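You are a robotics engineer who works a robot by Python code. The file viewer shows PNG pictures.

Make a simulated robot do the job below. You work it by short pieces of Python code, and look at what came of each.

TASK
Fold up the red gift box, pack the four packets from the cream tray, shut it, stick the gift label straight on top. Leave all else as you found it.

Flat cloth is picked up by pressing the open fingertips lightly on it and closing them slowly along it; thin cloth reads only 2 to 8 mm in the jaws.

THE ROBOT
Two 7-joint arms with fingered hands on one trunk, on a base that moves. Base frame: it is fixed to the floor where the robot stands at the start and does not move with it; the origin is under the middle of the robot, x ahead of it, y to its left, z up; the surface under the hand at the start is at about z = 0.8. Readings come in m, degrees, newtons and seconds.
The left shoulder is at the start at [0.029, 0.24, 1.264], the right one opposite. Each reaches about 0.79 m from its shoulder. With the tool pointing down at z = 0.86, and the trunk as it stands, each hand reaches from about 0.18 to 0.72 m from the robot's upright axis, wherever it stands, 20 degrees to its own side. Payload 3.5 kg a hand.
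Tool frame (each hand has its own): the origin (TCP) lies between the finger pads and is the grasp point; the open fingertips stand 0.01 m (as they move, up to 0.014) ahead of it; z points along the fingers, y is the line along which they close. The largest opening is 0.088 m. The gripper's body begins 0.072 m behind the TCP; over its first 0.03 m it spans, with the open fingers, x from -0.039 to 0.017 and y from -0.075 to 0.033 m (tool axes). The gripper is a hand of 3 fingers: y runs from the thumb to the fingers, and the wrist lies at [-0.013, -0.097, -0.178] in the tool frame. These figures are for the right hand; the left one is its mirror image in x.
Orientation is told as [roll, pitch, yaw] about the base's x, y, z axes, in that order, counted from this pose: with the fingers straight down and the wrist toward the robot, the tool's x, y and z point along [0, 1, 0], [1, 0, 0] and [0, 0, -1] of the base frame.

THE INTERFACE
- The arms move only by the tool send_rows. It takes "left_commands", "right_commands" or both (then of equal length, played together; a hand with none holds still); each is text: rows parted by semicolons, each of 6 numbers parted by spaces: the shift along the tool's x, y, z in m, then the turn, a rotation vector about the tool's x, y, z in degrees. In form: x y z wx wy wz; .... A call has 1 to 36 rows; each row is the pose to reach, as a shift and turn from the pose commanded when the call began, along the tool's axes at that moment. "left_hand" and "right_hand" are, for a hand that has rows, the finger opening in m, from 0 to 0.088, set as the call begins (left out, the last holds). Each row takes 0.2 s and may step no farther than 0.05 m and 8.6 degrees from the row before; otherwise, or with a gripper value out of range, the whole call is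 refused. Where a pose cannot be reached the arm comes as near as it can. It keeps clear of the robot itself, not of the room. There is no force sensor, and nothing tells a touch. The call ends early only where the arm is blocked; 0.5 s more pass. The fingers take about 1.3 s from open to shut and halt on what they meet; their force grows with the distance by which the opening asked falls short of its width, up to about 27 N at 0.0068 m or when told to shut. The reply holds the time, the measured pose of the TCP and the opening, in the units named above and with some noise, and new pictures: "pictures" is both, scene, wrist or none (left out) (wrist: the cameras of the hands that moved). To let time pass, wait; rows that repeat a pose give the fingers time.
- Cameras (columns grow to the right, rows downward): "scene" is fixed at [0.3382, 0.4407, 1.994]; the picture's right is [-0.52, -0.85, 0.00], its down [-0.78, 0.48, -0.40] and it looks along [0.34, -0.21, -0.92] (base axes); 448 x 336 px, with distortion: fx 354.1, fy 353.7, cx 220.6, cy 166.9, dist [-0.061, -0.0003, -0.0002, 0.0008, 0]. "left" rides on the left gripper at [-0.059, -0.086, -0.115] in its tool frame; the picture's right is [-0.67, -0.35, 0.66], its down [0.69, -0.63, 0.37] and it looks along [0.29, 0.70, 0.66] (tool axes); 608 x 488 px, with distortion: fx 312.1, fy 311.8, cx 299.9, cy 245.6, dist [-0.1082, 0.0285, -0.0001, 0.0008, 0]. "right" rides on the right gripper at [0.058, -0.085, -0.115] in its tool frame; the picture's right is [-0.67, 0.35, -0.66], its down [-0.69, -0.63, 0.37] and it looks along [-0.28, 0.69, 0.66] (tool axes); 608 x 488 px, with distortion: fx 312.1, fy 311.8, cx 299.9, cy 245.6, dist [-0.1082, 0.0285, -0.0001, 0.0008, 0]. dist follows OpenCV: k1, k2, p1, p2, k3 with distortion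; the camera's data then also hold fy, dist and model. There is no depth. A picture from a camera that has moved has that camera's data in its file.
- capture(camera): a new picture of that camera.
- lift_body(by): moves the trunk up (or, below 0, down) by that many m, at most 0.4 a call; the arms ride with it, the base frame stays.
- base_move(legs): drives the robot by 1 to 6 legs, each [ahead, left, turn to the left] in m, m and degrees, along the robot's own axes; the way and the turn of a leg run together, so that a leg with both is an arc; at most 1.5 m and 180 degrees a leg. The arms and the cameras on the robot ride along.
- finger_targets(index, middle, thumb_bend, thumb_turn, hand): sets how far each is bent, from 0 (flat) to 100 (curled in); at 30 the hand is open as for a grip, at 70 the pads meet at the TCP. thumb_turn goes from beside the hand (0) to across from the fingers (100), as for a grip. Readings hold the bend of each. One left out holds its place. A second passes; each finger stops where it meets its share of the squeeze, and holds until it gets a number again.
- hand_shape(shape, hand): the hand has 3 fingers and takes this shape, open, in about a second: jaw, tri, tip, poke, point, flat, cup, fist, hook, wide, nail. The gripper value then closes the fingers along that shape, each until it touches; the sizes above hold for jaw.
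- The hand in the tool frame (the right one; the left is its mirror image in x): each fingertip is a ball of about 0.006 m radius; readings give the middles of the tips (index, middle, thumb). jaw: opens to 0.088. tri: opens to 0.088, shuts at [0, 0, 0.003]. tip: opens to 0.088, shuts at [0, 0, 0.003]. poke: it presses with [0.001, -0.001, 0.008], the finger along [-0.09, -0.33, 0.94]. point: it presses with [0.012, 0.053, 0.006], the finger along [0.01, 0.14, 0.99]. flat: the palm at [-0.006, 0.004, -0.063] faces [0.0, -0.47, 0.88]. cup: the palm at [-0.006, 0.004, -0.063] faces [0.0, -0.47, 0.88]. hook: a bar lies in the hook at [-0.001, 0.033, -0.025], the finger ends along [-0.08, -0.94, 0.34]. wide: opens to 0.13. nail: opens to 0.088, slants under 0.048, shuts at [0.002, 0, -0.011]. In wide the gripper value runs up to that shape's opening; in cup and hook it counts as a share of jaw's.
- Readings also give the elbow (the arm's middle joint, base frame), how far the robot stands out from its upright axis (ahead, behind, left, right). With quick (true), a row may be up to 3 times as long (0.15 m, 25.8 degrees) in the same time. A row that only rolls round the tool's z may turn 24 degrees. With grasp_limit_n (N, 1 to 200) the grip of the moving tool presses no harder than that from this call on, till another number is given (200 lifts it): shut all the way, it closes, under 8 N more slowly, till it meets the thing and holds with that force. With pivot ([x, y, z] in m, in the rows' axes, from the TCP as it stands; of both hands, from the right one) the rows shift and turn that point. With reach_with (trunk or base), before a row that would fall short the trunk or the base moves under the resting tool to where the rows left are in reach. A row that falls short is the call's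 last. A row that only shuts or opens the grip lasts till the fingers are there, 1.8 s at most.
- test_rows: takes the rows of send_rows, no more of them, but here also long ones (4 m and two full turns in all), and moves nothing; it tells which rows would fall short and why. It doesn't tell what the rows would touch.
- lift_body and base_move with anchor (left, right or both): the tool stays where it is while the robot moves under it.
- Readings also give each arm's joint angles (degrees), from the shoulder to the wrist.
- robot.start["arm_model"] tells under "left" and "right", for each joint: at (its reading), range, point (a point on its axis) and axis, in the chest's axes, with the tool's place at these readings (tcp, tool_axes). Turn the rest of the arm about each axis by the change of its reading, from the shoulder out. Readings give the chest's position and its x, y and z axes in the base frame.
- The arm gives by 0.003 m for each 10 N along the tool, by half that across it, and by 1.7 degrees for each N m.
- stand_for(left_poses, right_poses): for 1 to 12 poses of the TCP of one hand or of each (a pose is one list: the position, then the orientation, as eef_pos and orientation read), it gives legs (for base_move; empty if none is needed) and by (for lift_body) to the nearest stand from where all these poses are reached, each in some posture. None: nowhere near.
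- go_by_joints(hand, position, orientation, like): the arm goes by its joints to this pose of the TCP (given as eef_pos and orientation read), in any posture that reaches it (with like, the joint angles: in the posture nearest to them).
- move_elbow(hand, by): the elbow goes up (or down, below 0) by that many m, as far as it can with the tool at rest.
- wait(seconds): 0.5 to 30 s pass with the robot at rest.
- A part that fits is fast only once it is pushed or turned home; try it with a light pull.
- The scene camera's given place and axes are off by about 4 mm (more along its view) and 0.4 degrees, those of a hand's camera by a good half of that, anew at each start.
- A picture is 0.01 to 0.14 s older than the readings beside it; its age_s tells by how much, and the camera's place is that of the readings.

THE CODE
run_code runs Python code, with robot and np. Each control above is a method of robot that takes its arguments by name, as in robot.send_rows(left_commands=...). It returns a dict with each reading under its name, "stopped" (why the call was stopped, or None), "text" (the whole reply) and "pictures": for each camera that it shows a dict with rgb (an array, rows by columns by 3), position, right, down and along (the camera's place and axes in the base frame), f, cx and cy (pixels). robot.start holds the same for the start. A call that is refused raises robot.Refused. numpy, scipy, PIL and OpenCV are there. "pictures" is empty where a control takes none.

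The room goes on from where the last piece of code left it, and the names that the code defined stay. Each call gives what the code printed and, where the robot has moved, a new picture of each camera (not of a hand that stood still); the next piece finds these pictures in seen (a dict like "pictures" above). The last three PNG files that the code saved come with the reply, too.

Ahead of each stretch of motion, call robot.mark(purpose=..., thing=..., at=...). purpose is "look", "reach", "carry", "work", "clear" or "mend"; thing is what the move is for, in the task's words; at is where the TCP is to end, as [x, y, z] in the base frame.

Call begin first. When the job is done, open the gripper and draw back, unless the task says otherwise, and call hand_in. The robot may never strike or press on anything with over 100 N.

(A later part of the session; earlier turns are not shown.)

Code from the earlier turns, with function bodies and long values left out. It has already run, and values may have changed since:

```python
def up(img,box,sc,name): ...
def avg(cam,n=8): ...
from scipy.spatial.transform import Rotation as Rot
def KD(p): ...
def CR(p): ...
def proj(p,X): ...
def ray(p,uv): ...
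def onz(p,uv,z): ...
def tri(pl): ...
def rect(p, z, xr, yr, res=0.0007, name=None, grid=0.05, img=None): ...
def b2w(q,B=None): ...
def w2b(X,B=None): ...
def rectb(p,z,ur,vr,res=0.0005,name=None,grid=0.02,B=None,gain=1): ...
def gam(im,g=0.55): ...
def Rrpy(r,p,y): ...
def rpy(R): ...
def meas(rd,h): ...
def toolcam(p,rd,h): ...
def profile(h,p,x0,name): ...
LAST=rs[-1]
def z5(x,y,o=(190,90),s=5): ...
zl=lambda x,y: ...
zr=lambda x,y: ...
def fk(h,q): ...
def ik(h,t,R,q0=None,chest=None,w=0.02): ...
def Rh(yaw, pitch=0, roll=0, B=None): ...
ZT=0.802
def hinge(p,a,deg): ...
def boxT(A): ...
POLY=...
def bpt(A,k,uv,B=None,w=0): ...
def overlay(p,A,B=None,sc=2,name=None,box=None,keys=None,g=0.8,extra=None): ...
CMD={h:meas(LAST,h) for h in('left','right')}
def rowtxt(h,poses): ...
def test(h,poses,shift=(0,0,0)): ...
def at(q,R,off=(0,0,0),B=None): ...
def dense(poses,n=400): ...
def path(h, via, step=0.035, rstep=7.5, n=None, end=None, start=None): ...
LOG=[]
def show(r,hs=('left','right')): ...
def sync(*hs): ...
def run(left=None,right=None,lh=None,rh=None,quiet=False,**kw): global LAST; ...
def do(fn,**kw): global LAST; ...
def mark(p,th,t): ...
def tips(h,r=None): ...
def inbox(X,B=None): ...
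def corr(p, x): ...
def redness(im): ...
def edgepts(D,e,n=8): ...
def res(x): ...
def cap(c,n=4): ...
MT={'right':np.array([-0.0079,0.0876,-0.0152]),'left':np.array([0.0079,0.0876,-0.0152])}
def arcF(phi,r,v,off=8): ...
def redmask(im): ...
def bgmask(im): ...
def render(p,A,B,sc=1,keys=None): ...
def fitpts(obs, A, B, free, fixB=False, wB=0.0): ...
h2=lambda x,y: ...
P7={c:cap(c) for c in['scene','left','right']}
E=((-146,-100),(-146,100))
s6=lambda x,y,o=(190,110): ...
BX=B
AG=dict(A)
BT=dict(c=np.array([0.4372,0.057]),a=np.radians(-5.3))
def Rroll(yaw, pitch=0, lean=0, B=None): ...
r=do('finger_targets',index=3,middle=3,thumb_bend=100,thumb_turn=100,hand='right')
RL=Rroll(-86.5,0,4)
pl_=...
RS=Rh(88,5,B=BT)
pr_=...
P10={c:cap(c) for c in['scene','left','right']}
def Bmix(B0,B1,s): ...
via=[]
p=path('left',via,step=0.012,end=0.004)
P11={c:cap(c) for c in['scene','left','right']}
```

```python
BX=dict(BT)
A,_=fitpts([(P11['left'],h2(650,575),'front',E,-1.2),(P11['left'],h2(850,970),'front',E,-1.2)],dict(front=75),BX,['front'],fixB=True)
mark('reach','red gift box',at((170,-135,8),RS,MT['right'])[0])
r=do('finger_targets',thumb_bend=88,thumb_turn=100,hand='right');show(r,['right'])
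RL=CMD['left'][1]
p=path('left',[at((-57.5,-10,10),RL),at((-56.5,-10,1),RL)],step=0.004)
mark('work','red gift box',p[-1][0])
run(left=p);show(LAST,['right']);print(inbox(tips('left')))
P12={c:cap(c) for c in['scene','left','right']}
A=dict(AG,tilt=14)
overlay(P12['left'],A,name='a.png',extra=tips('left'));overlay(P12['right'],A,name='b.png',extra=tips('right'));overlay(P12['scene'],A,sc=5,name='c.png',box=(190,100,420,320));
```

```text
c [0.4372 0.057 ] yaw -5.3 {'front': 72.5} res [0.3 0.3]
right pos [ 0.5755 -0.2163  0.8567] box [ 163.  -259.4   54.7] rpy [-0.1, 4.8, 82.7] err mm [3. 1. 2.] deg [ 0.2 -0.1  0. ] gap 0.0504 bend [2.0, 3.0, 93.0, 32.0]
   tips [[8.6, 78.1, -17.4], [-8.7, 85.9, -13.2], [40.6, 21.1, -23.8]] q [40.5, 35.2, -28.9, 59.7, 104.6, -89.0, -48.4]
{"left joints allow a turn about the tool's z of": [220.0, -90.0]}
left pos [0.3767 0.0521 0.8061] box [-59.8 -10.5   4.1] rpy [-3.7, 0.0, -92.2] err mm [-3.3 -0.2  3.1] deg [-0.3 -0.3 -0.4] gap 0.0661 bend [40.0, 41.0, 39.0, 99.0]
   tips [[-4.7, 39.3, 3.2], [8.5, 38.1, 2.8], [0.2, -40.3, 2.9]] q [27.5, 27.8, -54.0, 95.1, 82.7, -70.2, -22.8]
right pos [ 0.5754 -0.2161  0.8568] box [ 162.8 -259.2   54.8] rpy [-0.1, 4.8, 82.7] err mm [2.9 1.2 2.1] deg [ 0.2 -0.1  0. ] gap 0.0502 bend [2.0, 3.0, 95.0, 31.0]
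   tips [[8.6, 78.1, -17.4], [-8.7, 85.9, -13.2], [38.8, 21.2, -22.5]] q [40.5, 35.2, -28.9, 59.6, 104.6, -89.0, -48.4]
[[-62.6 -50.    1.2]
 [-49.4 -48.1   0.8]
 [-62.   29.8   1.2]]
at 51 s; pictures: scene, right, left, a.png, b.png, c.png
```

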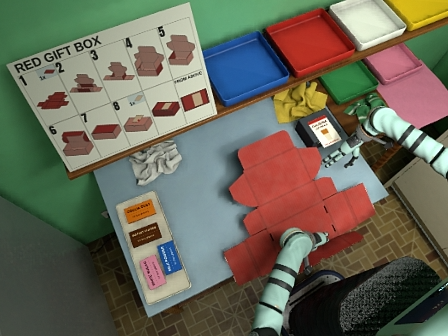

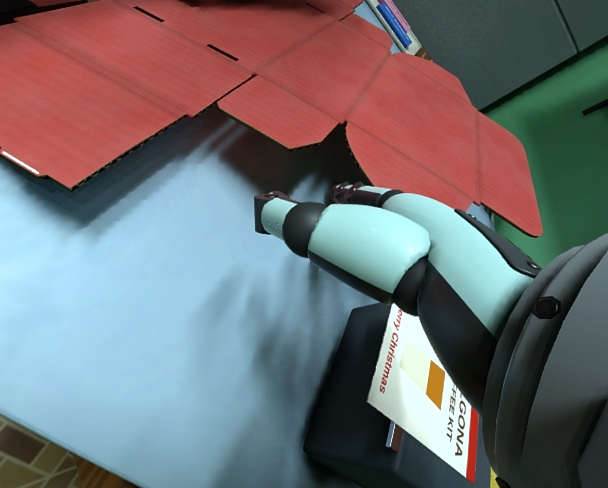

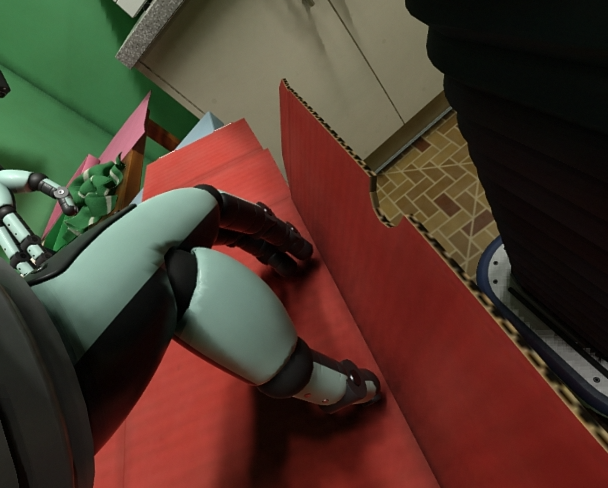

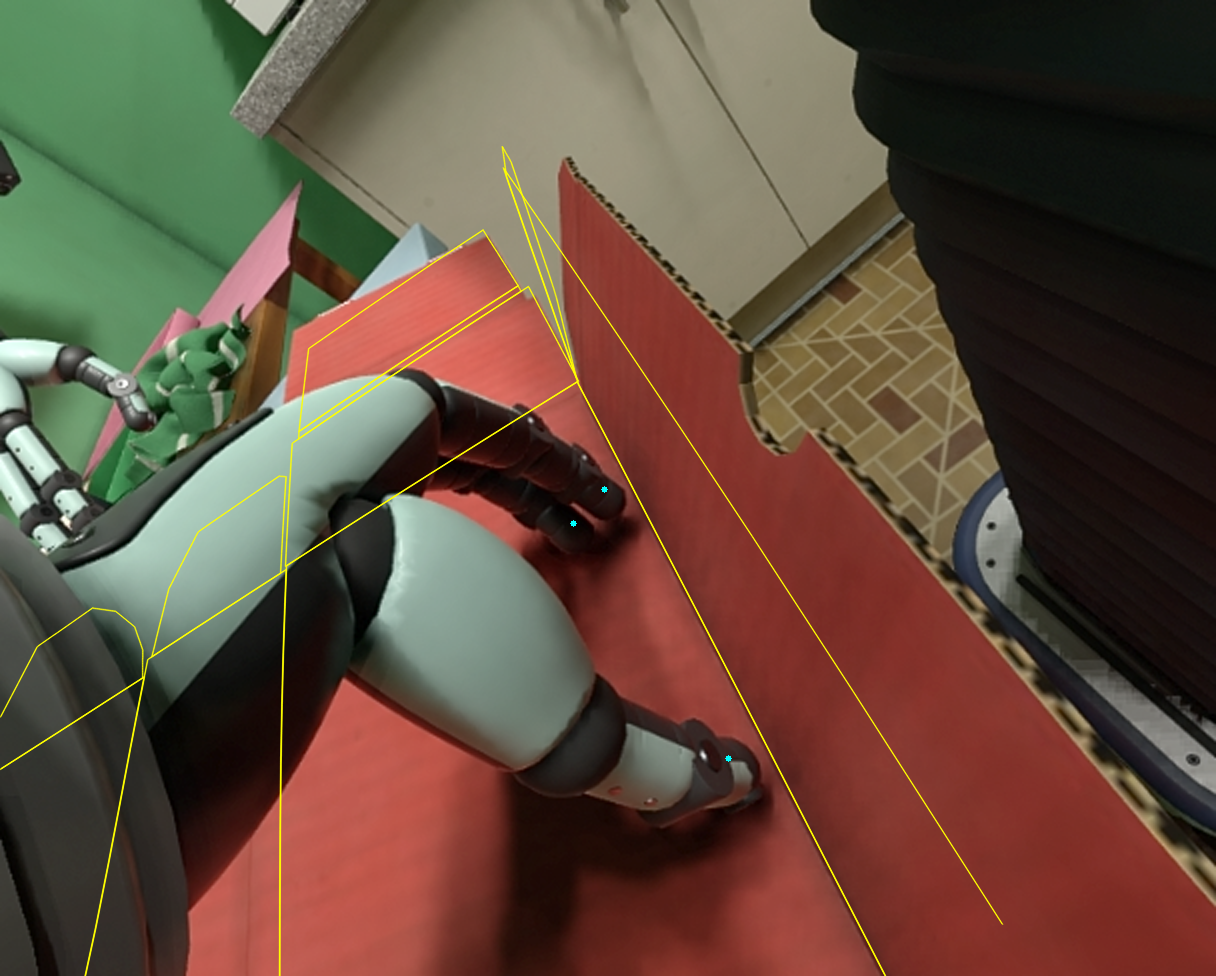

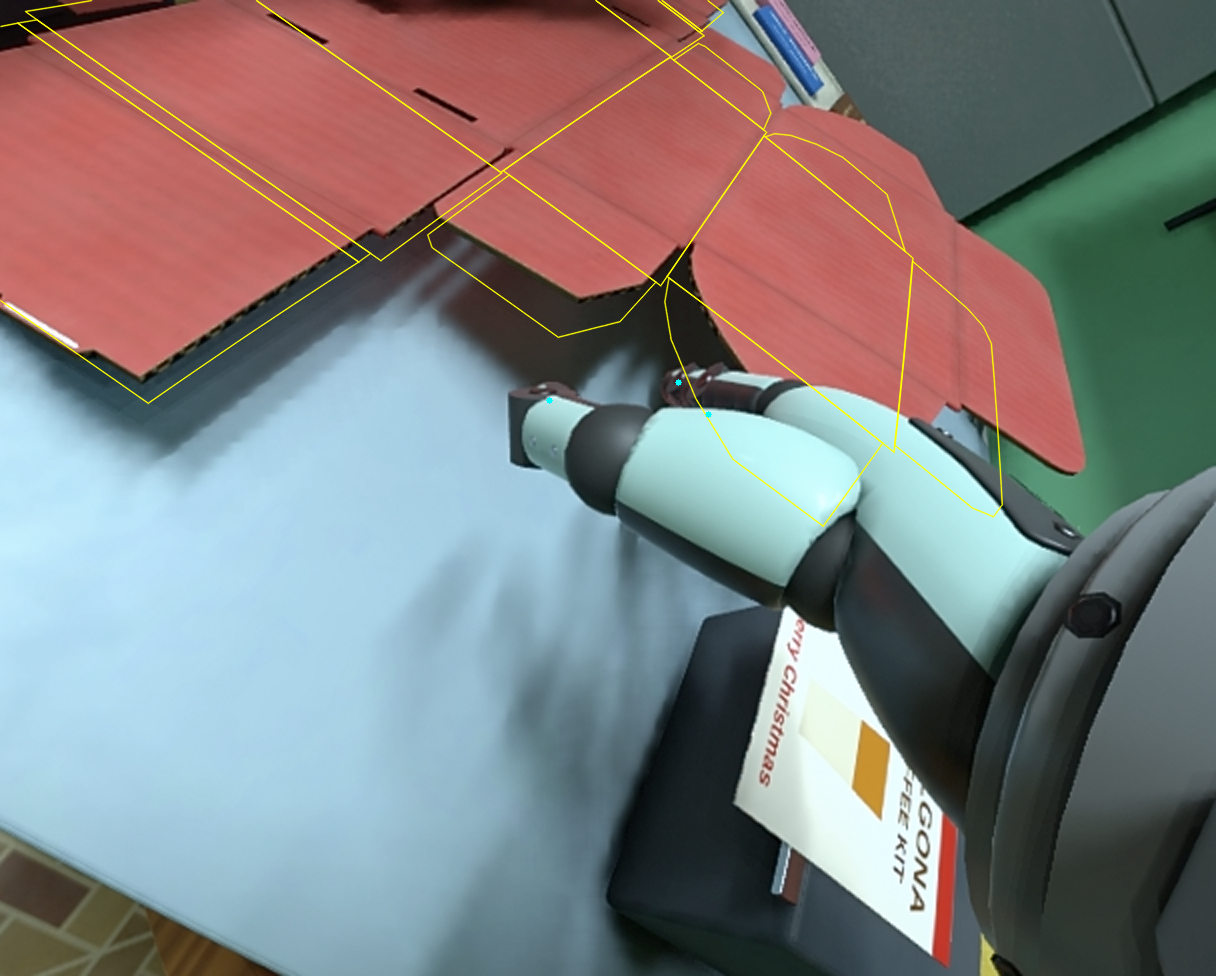

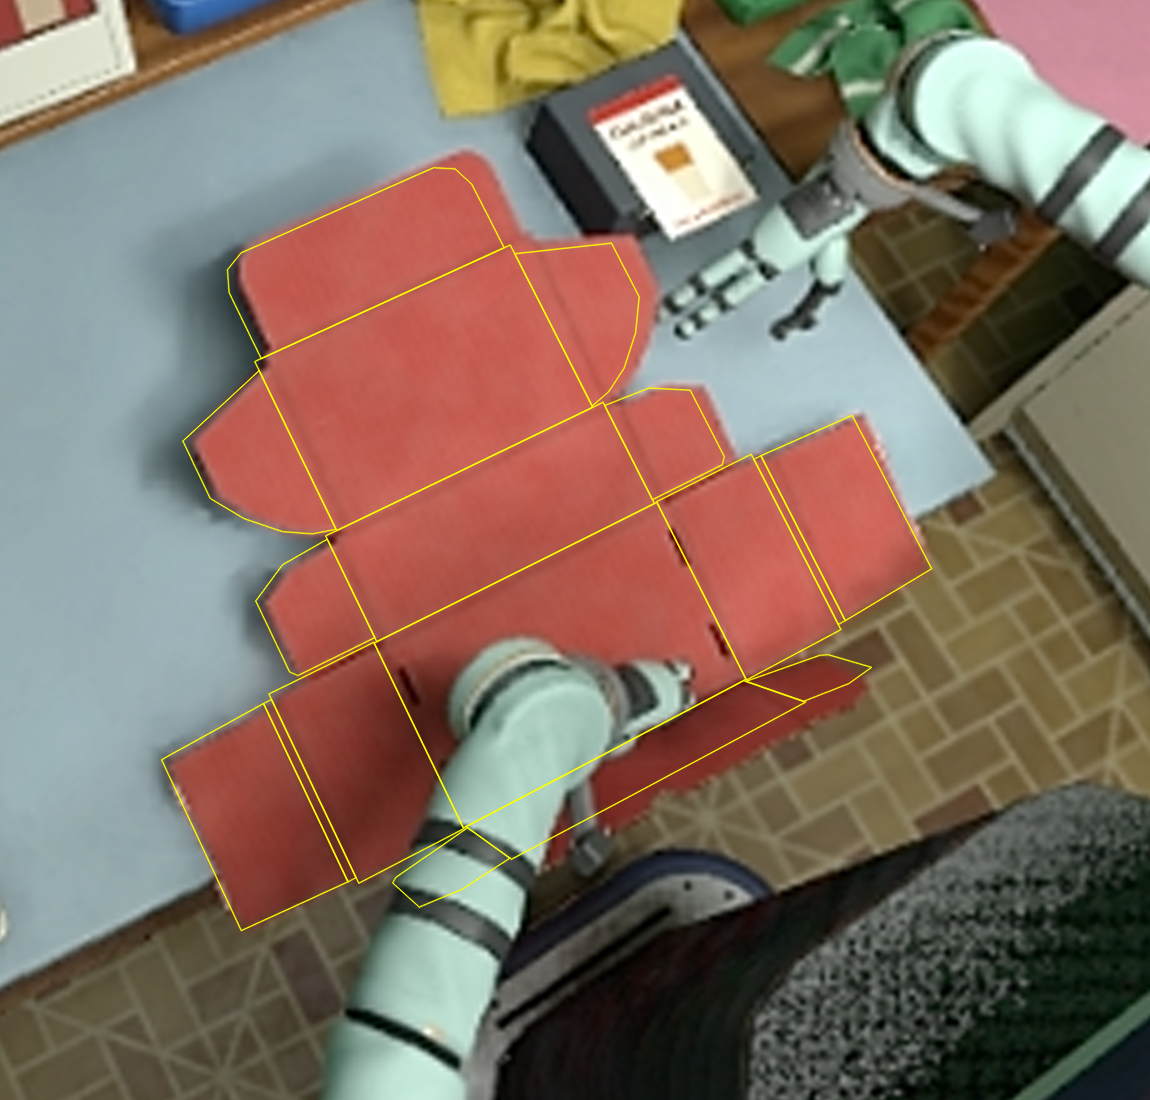

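```python
L,Rr=P12['left'],P12['right']
obs=[(Rr,h2(145,377),'inR',(60.5,-275)),(Rr,h2(416,90),'base',(21.5,-107)),(Rr,h2(474,119),'base',(49,-107)),(Rr,h2(581,298),'ebR',(127,-173)),(Rr,h2(690,246),'back',(145,-105)),(Rr,h2(955,405),'lid',(274,-102)),(Rr,h2(953,222),'lid',(274,102)),
(L,h2(490,238),'inR',(-60.5,-275)),(L,h2(1000,625),'front',E,-1.2),(L,h2(700,308),'front',E,-1.2)]
A,B=fitpts(obs,dict(AG,tilt=20),BX,['tilt','back','lid','front'],wB=0.3)
r=do('hand_shape',shape='jaw',hand='right');show(r,['right'])
r=do('finger_targets',index=3,middle=3,thumb_bend=100,hand='right');show(r,['right'])
```

```text
c [0.4384 0.0577] yaw -5.56 {'tilt': 21.0, 'back': -0.7, 'lid': 0.0, 'front': 71.9} res [1.  1.1 1.5 1.1 1.9 1.6 1.4 1.6 1.  0.9]
right pos [ 0.5752 -0.2161  0.8569] box [ 162.6 -259.2   54.9] rpy [-0.1, 4.8, 82.7] err mm [2.7 1.2 2.2] deg [ 0.2 -0.1  0. ] gap 0.0834 bend [29.0, 29.0, 34.0, 95.0]
   tips [[6.4, 50.5, 2.2], [-8.9, 51.3, 3.2], [3.5, -46.1, 3.0]] q [40.5, 35.2, -28.9, 59.6, 104.6, -89.0, -48.5]
right pos [ 0.5752 -0.216   0.8569] box [ 162.6 -259.1   54.9] rpy [-0.1, 4.8, 82.7] err mm [2.7 1.3 2.2] deg [ 0.2 -0.1  0. ] gap 0.0338 bend [4.0, 3.0, 100.0, 69.0]
   tips [[9.5, 76.0, -15.6], [-8.0, 86.1, -12.9], [10.4, 27.7, -20.9]] q [40.5, 35.2, -28.9, 59.6, 104.6, -89.0, -48.5]
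at 53 s; pictures: scene, right
```

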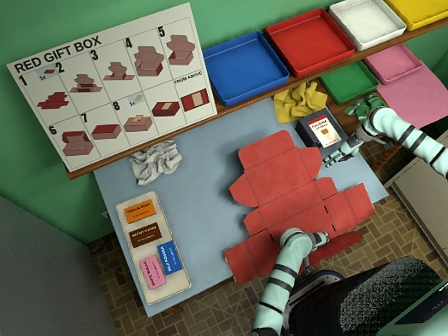

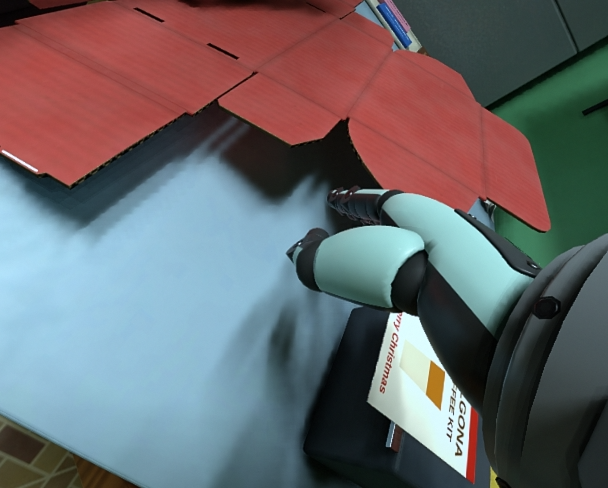

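```python
def intool(X,rd,h):
    t,R=meas(rd,h);return ((X-t)@R*1000).round(0)
rd7=[r for r in LOG if abs(r['clock']-27.6)<0.05][0];rd10=[r for r in LOG if 44<r['clock']<46][0]
for nm,a,b in[('thumb root',(365,550),(893,286)),('thumb mcp',(568,690),(820,328)),('index mcp',(420,395),(915,378))]:
    X,e=tri([(P7['left'],h2(*a)),(P7['right'],h2(*b))]);print(nm,intool(X,rd7,'left'),e)
X,e=tri([(P7['right'],h2(905,100)),(P7['scene'],(287,210.5))]);print('cam body',intool(X,rd7,'left'),e)
for nm,a,b in[('R thumb mcp',(295,70),(630,412)),('R index mcp',(232,135),(790,398))]:
    X,e=tri([(P10['left'],h2(*a)),(P10['right'],h2(*b))]);print(nm,intool(X,rd10,'right'),e)
for nm,a,b in[('L index mcp',(420,395),(697,68)),('L index pip',(520,432),(630,148))]:
    X,e=tri([(P10['left'],h2(*a)),(P10['right'],h2(*b))]);print(nm,intool(X,rd10,'left'),e)
P13={c:cap(c) for c in['scene','left','right']}
A=dict(AG,tilt=21,front=72)
overlay(P13['right'],A,B,name='b.png',extra=tips('right'));show(LAST,['left'])
```

```text
thumb root [-10. -23. -80.] [np.float64(6.3), np.float64(1.5)]
thumb mcp [  0. -26. -37.] [np.float64(7.2), np.float64(2.1)]
index mcp [-11.  27. -64.] [np.float64(2.7), np.float64(1.0)]
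cam body [ -60.  -93. -126.] [np.float64(0.3), np.float64(0.1)]
R thumb mcp [ 35. -10. -61.] [np.float64(0.0), np.float64(0.1)]
R index mcp [ 10.  22. -69.] [np.float64(0.1), np.float64(0.2)]
L index mcp [ -7.  23. -67.] [np.float64(8.4), np.float64(3.8)]
L index pip [ -5.  41. -30.] [np.float64(4.4), np.float64(2.5)]
left pos [0.3764 0.0525 0.806 ] box [-60.1 -10.1   4. ] rpy [-3.7, 0.0, -92.3] err mm [-3.6  0.2  3. ] deg [-0.3 -0.3 -0.5] gap 0.0664 bend [40.0, 40.0, 39.0, 99.0]
   tips [[-4.7, 39.3, 3.2], [10.3, 38.9, 3.7], [0.2, -40.3, 2.9]] q [27.5, 27.9, -54.1, 95.1, 82.7, -70.2, -22.8]
at 53 s; pictures: b.png
```

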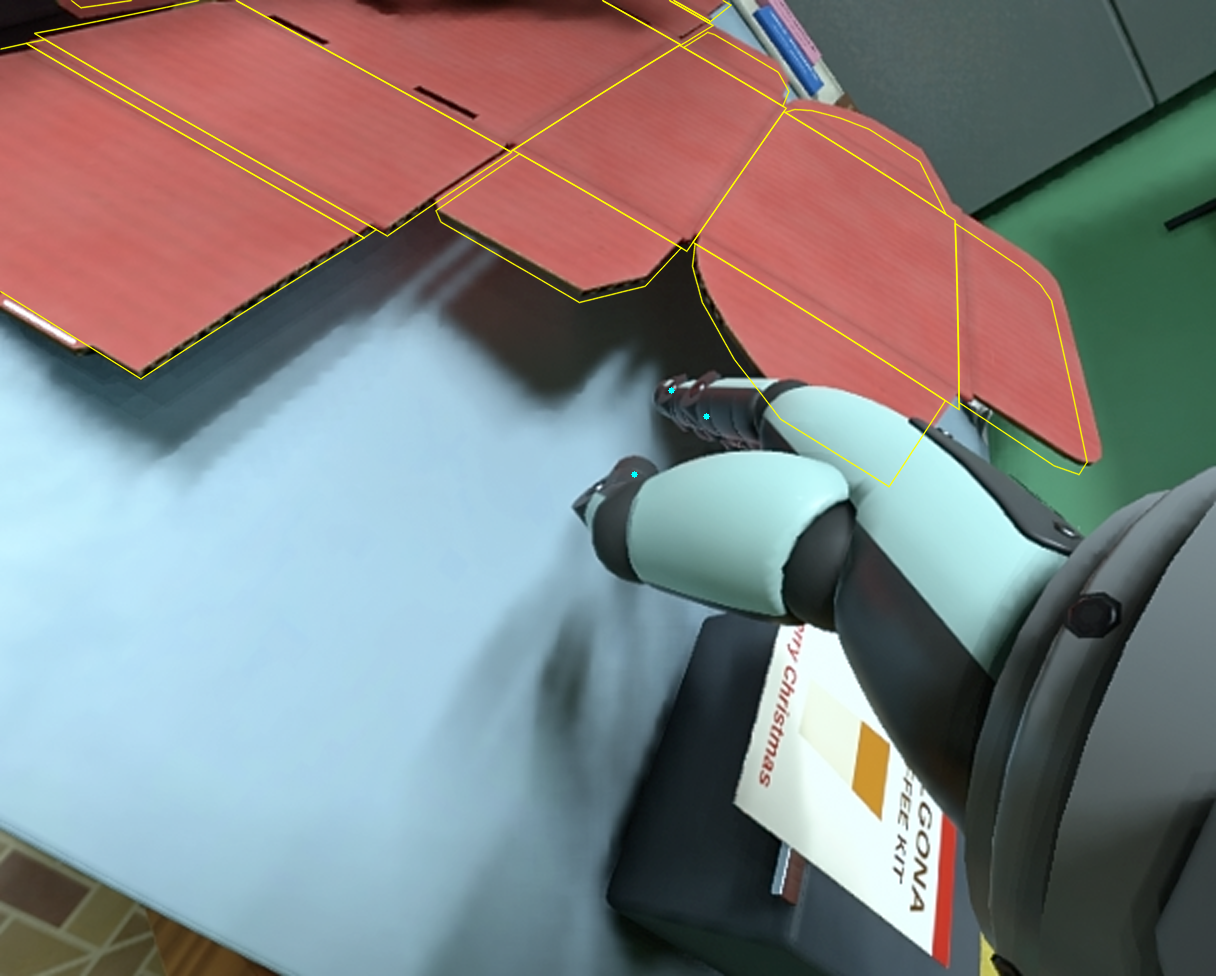

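```python
from matplotlib.path import Path as MPath
```

```text
Traceback (most recent call last):
  File "code35", line 2, in <module>
    from matplotlib.path import Path as MPath
ModuleNotFoundError: No module named 'matplotlib'
at 53 s; pictures: none, as the robot has not moved
```

```python
BX=dict(B)
def seg(a,b,r,n=None,r2=None):
    a=np.array(a,float);b=np.array(b,float);n=n or max(2,int(np.linalg.norm(b-a)/5)+1);s=np.linspace(0,1,n)
    return np.c_[a+s[:,None]*(b-a),r+(0 if r2 is None else (r2-r))*s]
def handpts(h,tp):
    tp=np.array(tp,float).copy()
    if h=='left': tp[:,0]*=-1
    parts={}
    for nm,m,l1,l2,t in(('index',(10,22,-68),42,34,tp[0]),('middle',(-10,26,-66),44,37,tp[1])):
        m=np.array(m,float);d=t-m;D=np.linalg.norm(d);l2=min(l2,l2-0.15*(l1+l2-D));D=min(D,l1+l2-0.01);e=d/np.linalg.norm(d)
        a=(l1*l1-l2*l2+D*D)/(2*D);nrm=np.array([0,e[2],-e[1]]);pip=m+e*a+nrm*np.sqrt(max(l1*l1-a*a,0))
        parts[nm]=np.r_[seg(m,pip,8),seg(pip,t,7.5,r2=6.5)]
    ty=tp[2][1];mcp=np.array([np.interp(ty,[-50,-7,28],[0,0,8]),np.interp(ty,[-50,-7,28],[-36,-24,-9]),-37])
    d=tp[2]-mcp;dip=mcp+0.62*d+np.array([0,-d[2],d[1]])/np.linalg.norm(d)*np.interp(ty,[-50,-7,28],[0,3,9])
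    parts['thumb']=np.r_[seg((8,-22,-78),mcp,12.5,r2=11),seg(mcp,dip,8.5),seg(dip,tp[2],7.5,r2=6.5)]
    parts['palm']=np.r_[seg((9,18,-70),(2,-28,-95),11),seg((-12,22,-68),(-15,-28,-98),11)]
    W=np.array([-13,-97,-178.]);ax=np.array([0,0.633,0.774]);e2=np.array([0,0.774,-0.633]);an=np.linspace(0,2*np.pi,18,endpoint=False)
    ring=lambda t,r:np.c_[W+ax*t+r*(np.cos(an)[:,None]*[1,0,0]+np.sin(an)[:,None]*e2),np.full(18,6)]
    parts['wrist']=np.r_[ring(90,26),ring(78,36),ring(62,36),seg(W+ax*30,W-ax*55,43,5)]
    parts['cam']=np.r_[seg((25,-62,-128),(60,-93,-126),8),[[60,-93,-126,22]]]
    if h=='left':
        for k in parts: parts[k][:,0]*=-1
    return parts
def polydist(P,q):
    a=np.array(P,float);b=np.roll(a,-1,0);d=b-a
    t=np.clip(((q[:,None,:2]-a)*d).sum(2)/(d*d).sum(1),0,1);dd=np.linalg.norm(q[:,None,:2]-(a+t[...,None]*d),axis=2).min(1)
    cr=d[:,0]*(q[:,None,1]-a[:,1])-d[:,1]*(q[:,None,0]-a[:,0]);ins=(cr>=-1e-9).all(1)|(cr<=1e-9).all(1)
    return np.sqrt(np.where(ins,0,dd)**2+(q[:,2]+1.25)**2)-1.25
OBST={'disp':((0.149,0.256),(-0.298,-0.183),(0.79,0.874)),'label':((0.113,0.23),(-0.279,-0.202),(0.872,0.877))}
B00=dict(c=np.array([0.534,0.040]),a=np.radians(-4.5))
def worldpts(h,pose,tp):
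    return {k:(v[:,:3]/1000@pose[1].T+pose[0],v[:,3]) for k,v in handpts(h,tp).items()}
def clear(h,pose,tp,A,B=None,th=8,other=None,skip=()):
    T=boxT(A);out=[]
    for k,(X,r) in worldpts(h,pose,tp).items():
        q=w2b(X,B)-[0,0,ZT]
        for pn in POLY:
            if pn in skip: continue
            Ti=np.linalg.inv(T[pn]);l=(q@Ti[:3,:3].T+Ti[:3,3])*1000;d=polydist(POLY[pn],l)-r;i=d.argmin()
            if d[i]<th: out.append((round(float(d[i])),k,pn,tuple(int(x) for x in l[i].round())))
        q0=w2b(X,B00)
        for on,bx in OBST.items():
            bx=np.array(bx);d=(np.linalg.norm(np.maximum(np.maximum(bx[:,0]-q0,q0-bx[:,1]),0),axis=1)*1000-r).min()
            if d<th+6: out.append((round(float(d)),k,on))
        qe=w2b(X,BT);d=(np.hypot(np.maximum(-0.022-qe[:,0],0),np.maximum(X[:,2]-0.7995,0))*1000-r).min()
        if d<th: out.append((round(float(d)),k,'table'))
        if other:
            for k2,(X2,r2) in other.items():
                d=(np.linalg.norm(X[:,None]-X2,axis=2)*1000-r[:,None]-r2).min()
                if d<th+6: out.append((round(float(d)),k,'other '+k2))
    return sorted(out)
def TP(h): return np.array(LAST[h+'_fingertips'])*1000
def jawtp(h,gap):
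    s=1 if h=='right' else -1;y=gap*500+6
    return np.array([[5*s,y,3],[-9*s,y,3],[0,-y-1,2]])
MT['right']=TP('right')[1]/1000
def arcB(phi,r,v,off=9):
    f=np.radians(phi);return (67.5+r*np.cos(f)+off*np.sin(f),v,-1.2+r*np.sin(f)-off*np.cos(f))
RS=Rh(88,-8);A=dict(AG,tilt=22,front=72)
for q in[(165,-185,45),(158,-150,32),(156,-120,29),(156,-95,29)]: print(q,clear('right',at(q,RS,MT['right']),TP('right'),A))
RL1=Rh(-55,0);PL1=at((4,-5,11.3),RL1);print(clear('left',PL1,jawtp('left',0.066),dict(AG,front=74,back=103),skip=['base']))
for f,r,off,yw in[(35,100,24,88),(45,102,22,88),(60,100,22,90),(75,85,26,93),(90,66,28,96),(102,64,28,96)]:
    ps=at(arcB(f,r,-88,off),Rh(yw,-8),MT['right']);print(f,clear('right',ps,TP('right'),dict(AG,back=f),th=6),test('right',[ps]))
```

```text
(165, -185, 45) []
(158, -150, 32) []
(156, -120, 29) [(2, 'index', 'ebR', (146, -154, -10)), (8, 'middle', 'flapR', (165, -157, -13))]
(156, -95, 29) [(-4, 'middle', 'flapR', (167, -147, -6)), (-2, 'index', 'ebR', (147, -138, -5)), (1, 'palm', 'flapR', (172, -166, 2)), (4, 'index', 'flapR', (146, -134, -7))]
[(4, 'index', 'table'), (4, 'middle', 'table'), (5, 'thumb', 'table'), (8, 'wrist', 'lid', (218, 43, 14))]
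35 [(-9, 'middle', 'flapR', (184, -125, -1)), (-8, 'index', 'flapR', (161, -114, 0)), (-1, 'index', 'lid', (157, -106, -7)), (1, 'palm', 'flapR', (194, -159, 12)), (3, 'middle', 'lid', (177, -108, -11)), (4, 'index', 'back', (157, -106, -7))] ['every row is in reach']
45 [(-9, 'middle', 'flapR', (189, -125, -2)), (-8, 'index', 'flapR', (165, -110, -1)), (-4, 'index', 'lid', (162, -106, -3)), (-3, 'palm', 'flapR', (202, -159, 8)), (2, 'middle', 'lid', (181, -108, -10)), (6, 'index', 'back', (157, -98, -9))] ['every row is in reach']
60 [(-12, 'palm', 'flapR', (212, -169, -2)), (-8, 'index', 'flapR', (169, -110, -1)), (-8, 'middle', 'flapR', (206, -155, -2)), (-4, 'index', 'lid', (162, -102, -5)), (4, 'thumb', 'flapR', (157, -147, -7)), (6, 'middle', 'lid', (182, -108, -14))] ['every row is in reach']
75 [(-12, 'palm', 'flapR', (193, -164, -2)), (-9, 'index', 'flapR', (189, -155, -1)), (0, 'index', 'lid', (152, -103, -9)), (1, 'index', 'back', (148, -99, -10)), (4, 'thumb', 'ebR', (147, -148, -12)), (6, 'index', 'ebR', (152, -103, -9))] ['every row is in reach']
90 [(3, 'index', 'back', (134, -100, -12)), (3, 'index', 'ebR', (141, -108, -12)), (3, 'index', 'flapR', (157, -124, -14)), (5, 'index', 'lid', (141, -108, -12))] ['every row is in reach']
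102 [(3, 'index', 'back', (135, -100, -12)), (5, 'index', 'ebR', (143, -108, -14))] ['every row is in reach']
at 53 s; pictures: scene
```

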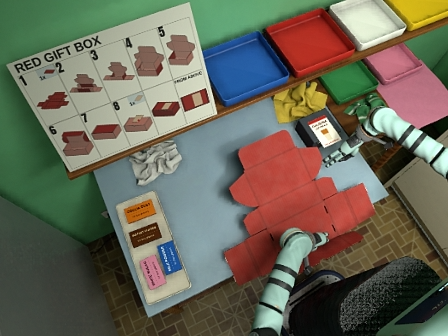

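```python
sync('right')
p=path('right',[at((166,-182,42),Rh(88,-3),MT['right']),at((159,-150,30),RS,MT['right']),at((157,-100,26),RS,MT['right'])],step=0.014,end=0.006)
A=dict(AG,tilt=22,front=72)
print(len(p),test('right',p),[clear('right',q,TP('right'),A,th=3) for q in p])
mark('reach','red gift box',p[-1][0])
run(right=p);print(inbox(tips('right')))
P14={c:cap(c,2) for c in['right']}
overlay(P14['right'],A,name='a.png',extra=tips('right'))
CMD['left']=(CMD['left'][0]+np.array([-0.002,0,0.001]),CMD['left'][1])
p=path('left',[at((-56,-10,18),RL),at((-30,-8,36),Rh(-70,0)),at((0,-5,38),RL1),at((4,-5,20),RL1),at((4,-5,3.5),RL1)],step=0.012,end=0.003)
print(len(p),test('left',p))
mark('reach','red gift box',p[-1][0])
run(left=p);print(inbox(tips('left')))
P15={c:cap(c) for c in['scene','left','right']}
A=dict(AG,front=72,back=30)
overlay(P15['left'],A,name='b.png',extra=tips('left'));overlay(P15['right'],A,name='c.png',extra=tips('right'));
```

```text
10 ['every row is in reach'] [[], [], [], [], [], [], [], [], [(1, 'index', 'ebR', (147, -150, -8))], [(-1, 'index', 'ebR', (148, -148, -6)), (1, 'middle', 'flapR', (167, -152, -9))]]
{"right joints allow a turn about the tool's z of": [130.0, -20.0]}
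right pos [ 0.5646 -0.1393  0.8024] box [ 144.6 -183.9    0.4] rpy [-0.2, -7.8, 82.8] err mm [-1.5 -0.6 -0.8] deg [-0.2 -0.2  0.3] gap 0.0419 bend [3.0, 3.0, 100.0, 78.0]
   tips [[9.0, 77.6, -16.6], [-8.0, 86.1, -12.9], [5.6, 20.4, -12.6]] q [37.6, 24.2, -25.1, 49.9, 105.6, -79.9, -63.0]
[[ 137.7 -109.    27.3]
 [ 155.  -100.6   24.9]
 [ 139.5 -165.2   15.6]]
12 ['every row is in reach']
{"left joints allow a turn about the tool's z of": [240.0, -70.0]}
left pos [0.443  0.0538 0.8124] box [ 4.9 -3.4 10.4] rpy [0.2, -0.6, -60.7] err mm [1.1 1.5 6.9] deg [-0.4 -0.5 -0.1] gap 0.066 bend [40.0, 41.0, 40.0, 99.0]
   tips [[-4.7, 39.3, 3.2], [10.0, 38.0, 2.7], [0.2, -40.3, 2.9]] q [23.1, 23.4, -46.9, 96.0, 54.7, -64.2, 6.8]
[[ 23.5 -38.4   7.6]
 [ 34.9 -28.9   8.1]
 [-17.9  29.7   7.1]]
at 59 s; pictures: scene, right, left, a.png, b.png, c.png
```

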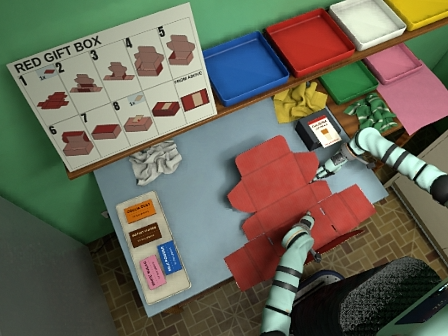

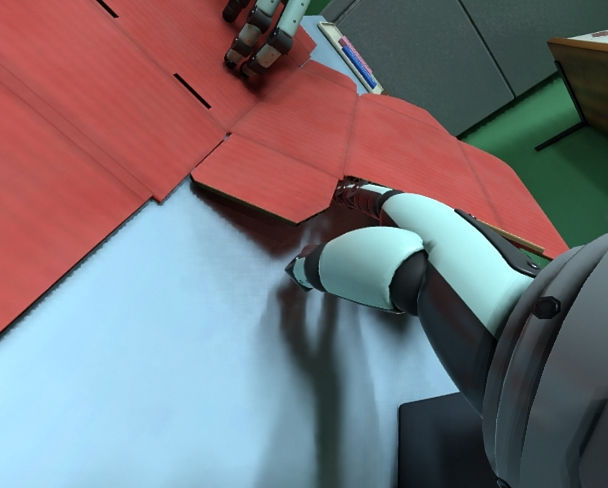

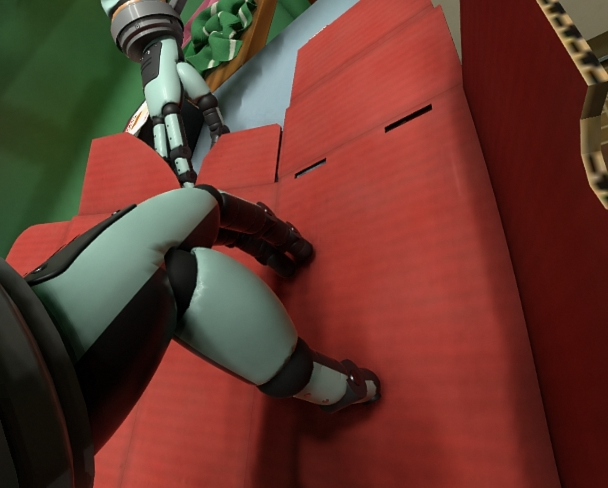

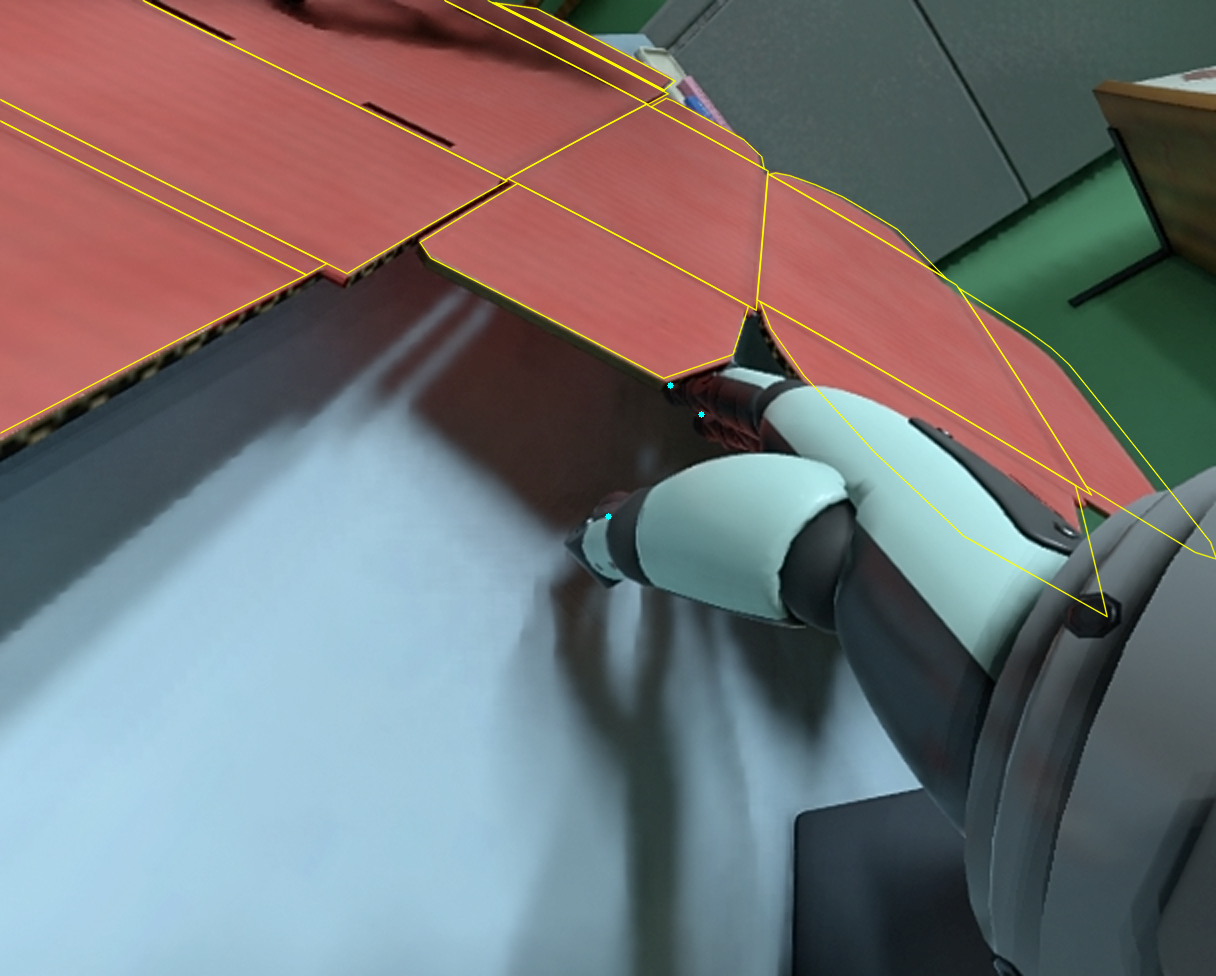

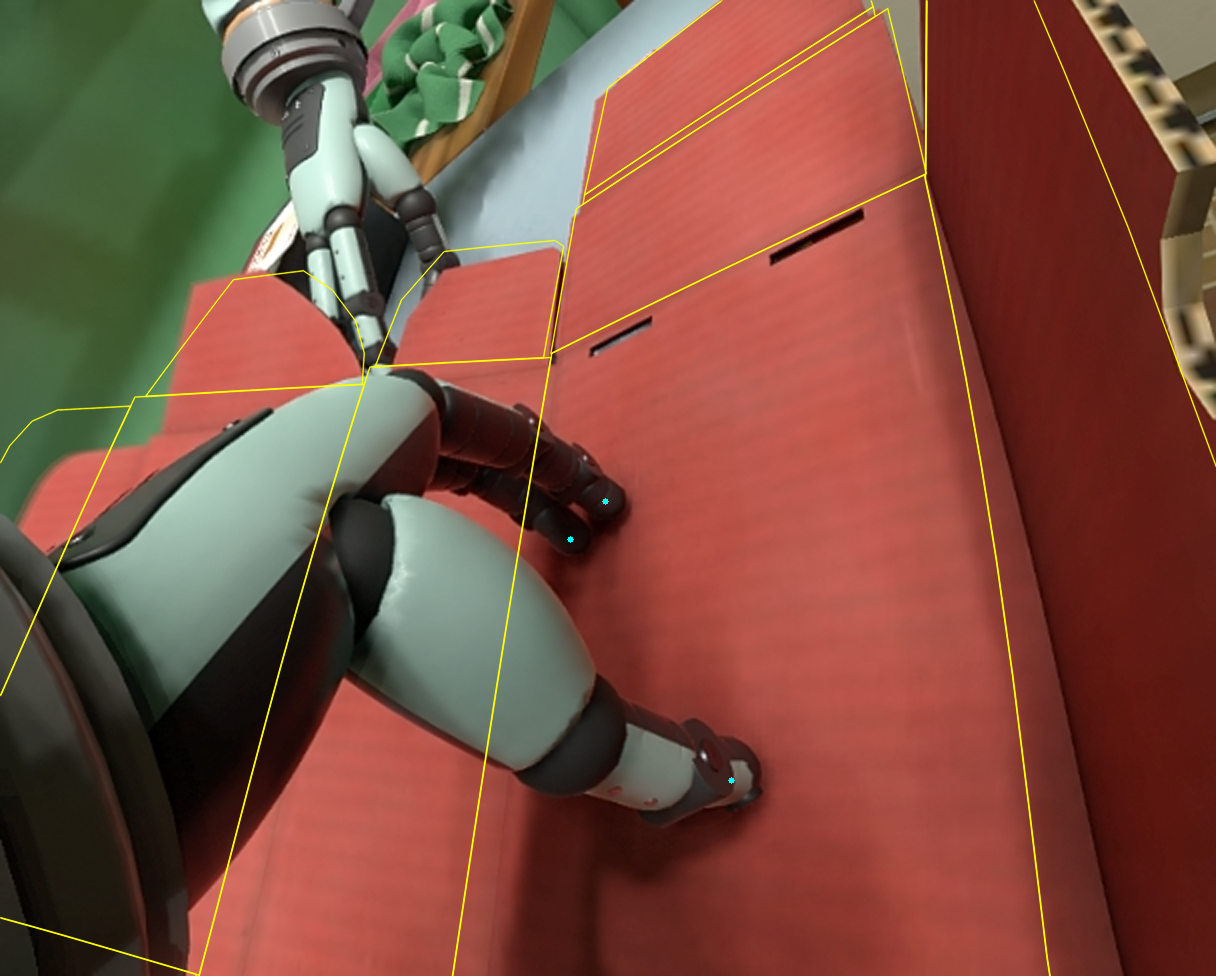

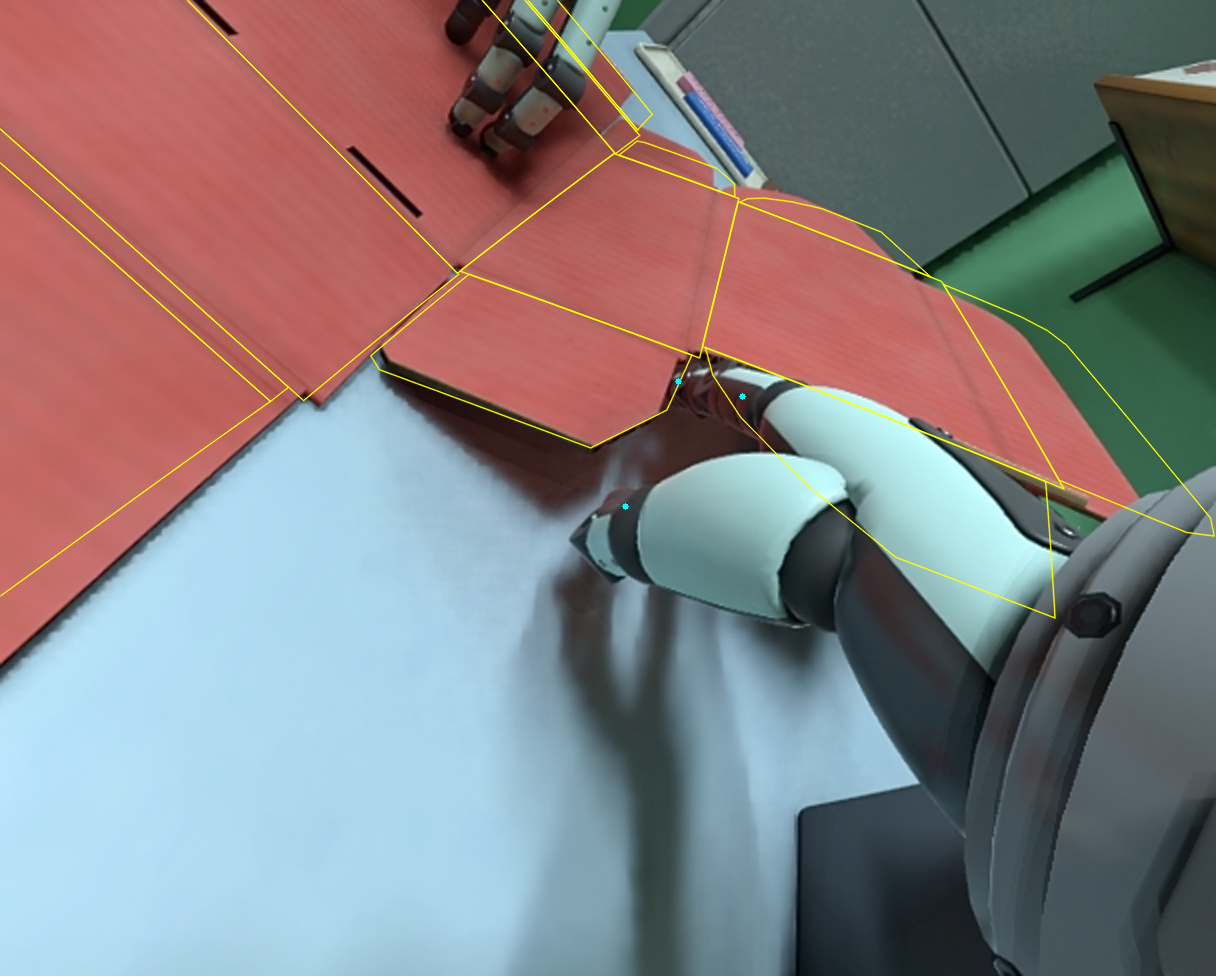

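```python
L,Rr,Sc=P15['left'],P15['right'],P15['scene']
FC=((-67.5,-100),(-67.5,100))
obs=[(L,h2(591,352),'base',(49,-107)),(L,h2(651,320),'base',(21.5,-107)),(L,h2(771,261),'base',(-21.5,-107)),(L,h2(863,212),'base',(-49,-107)),(L,h2(596,100),'inR',(60.5,-275)),(L,h2(1118,970),'base',((-66.3,-100),(-66.3,100))),
(Rr,h2(351,149),'base',(21.5,-107)),(Rr,h2(419,215),'base',(49,-107)),(Rr,h2(592,445),'ebR',(127,-173)),(Rr,h2(692,357),'back',(145,-105)),(L,h2(190,283),'flapR',(245,-171)),(L,h2(162,435),'lid',(274,-102)),(L,h2(1140,90),'front',E,-1.2)]
A,B=fitpts(obs,dict(AG,front=72,back=25,flapR=20),BX,['back','lid','flapR','front'])
BX=B;AG=dict(A)
overlay(Sc,A,sc=5,name='a.png',box=(190,100,420,320));overlay(L,A,name='b.png')
print(inbox(tips('left')),inbox(tips('right')),TP('right'))
print(inbox(b2w(np.array([[-0.022,v,ZT] for v in(-0.27,0,0.27)]),BT)))
```

```text
c [0.4319 0.0587] yaw -3.13 {'back': 25.6, 'lid': -1.6, 'flapR': 29.5, 'front': 74.3} res [0.9 0.3 0.6 0.4 2.  0.7 0.5 0.  1.4 2.2 0.6 1.1 0. ]
[[ 28.5 -40.    7.6]
 [ 40.2 -31.    8.1]
 [-10.   29.8   7.1]] [[ 140.1 -115.2   28.2]
 [ 162.6 -101.7   35.6]
 [ 140.1 -169.8   18.1]] [[  9.7  78.3 -16.5]
 [-11.7  94.3 -21.9]
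 [  5.6  23.  -13.6]]
[[ -26.8 -270.4    0. ]
 [ -16.6   -0.5    0. ]
 [  -6.3  269.3    0. ]]
at 59 s; pictures: a.png, b.png
```

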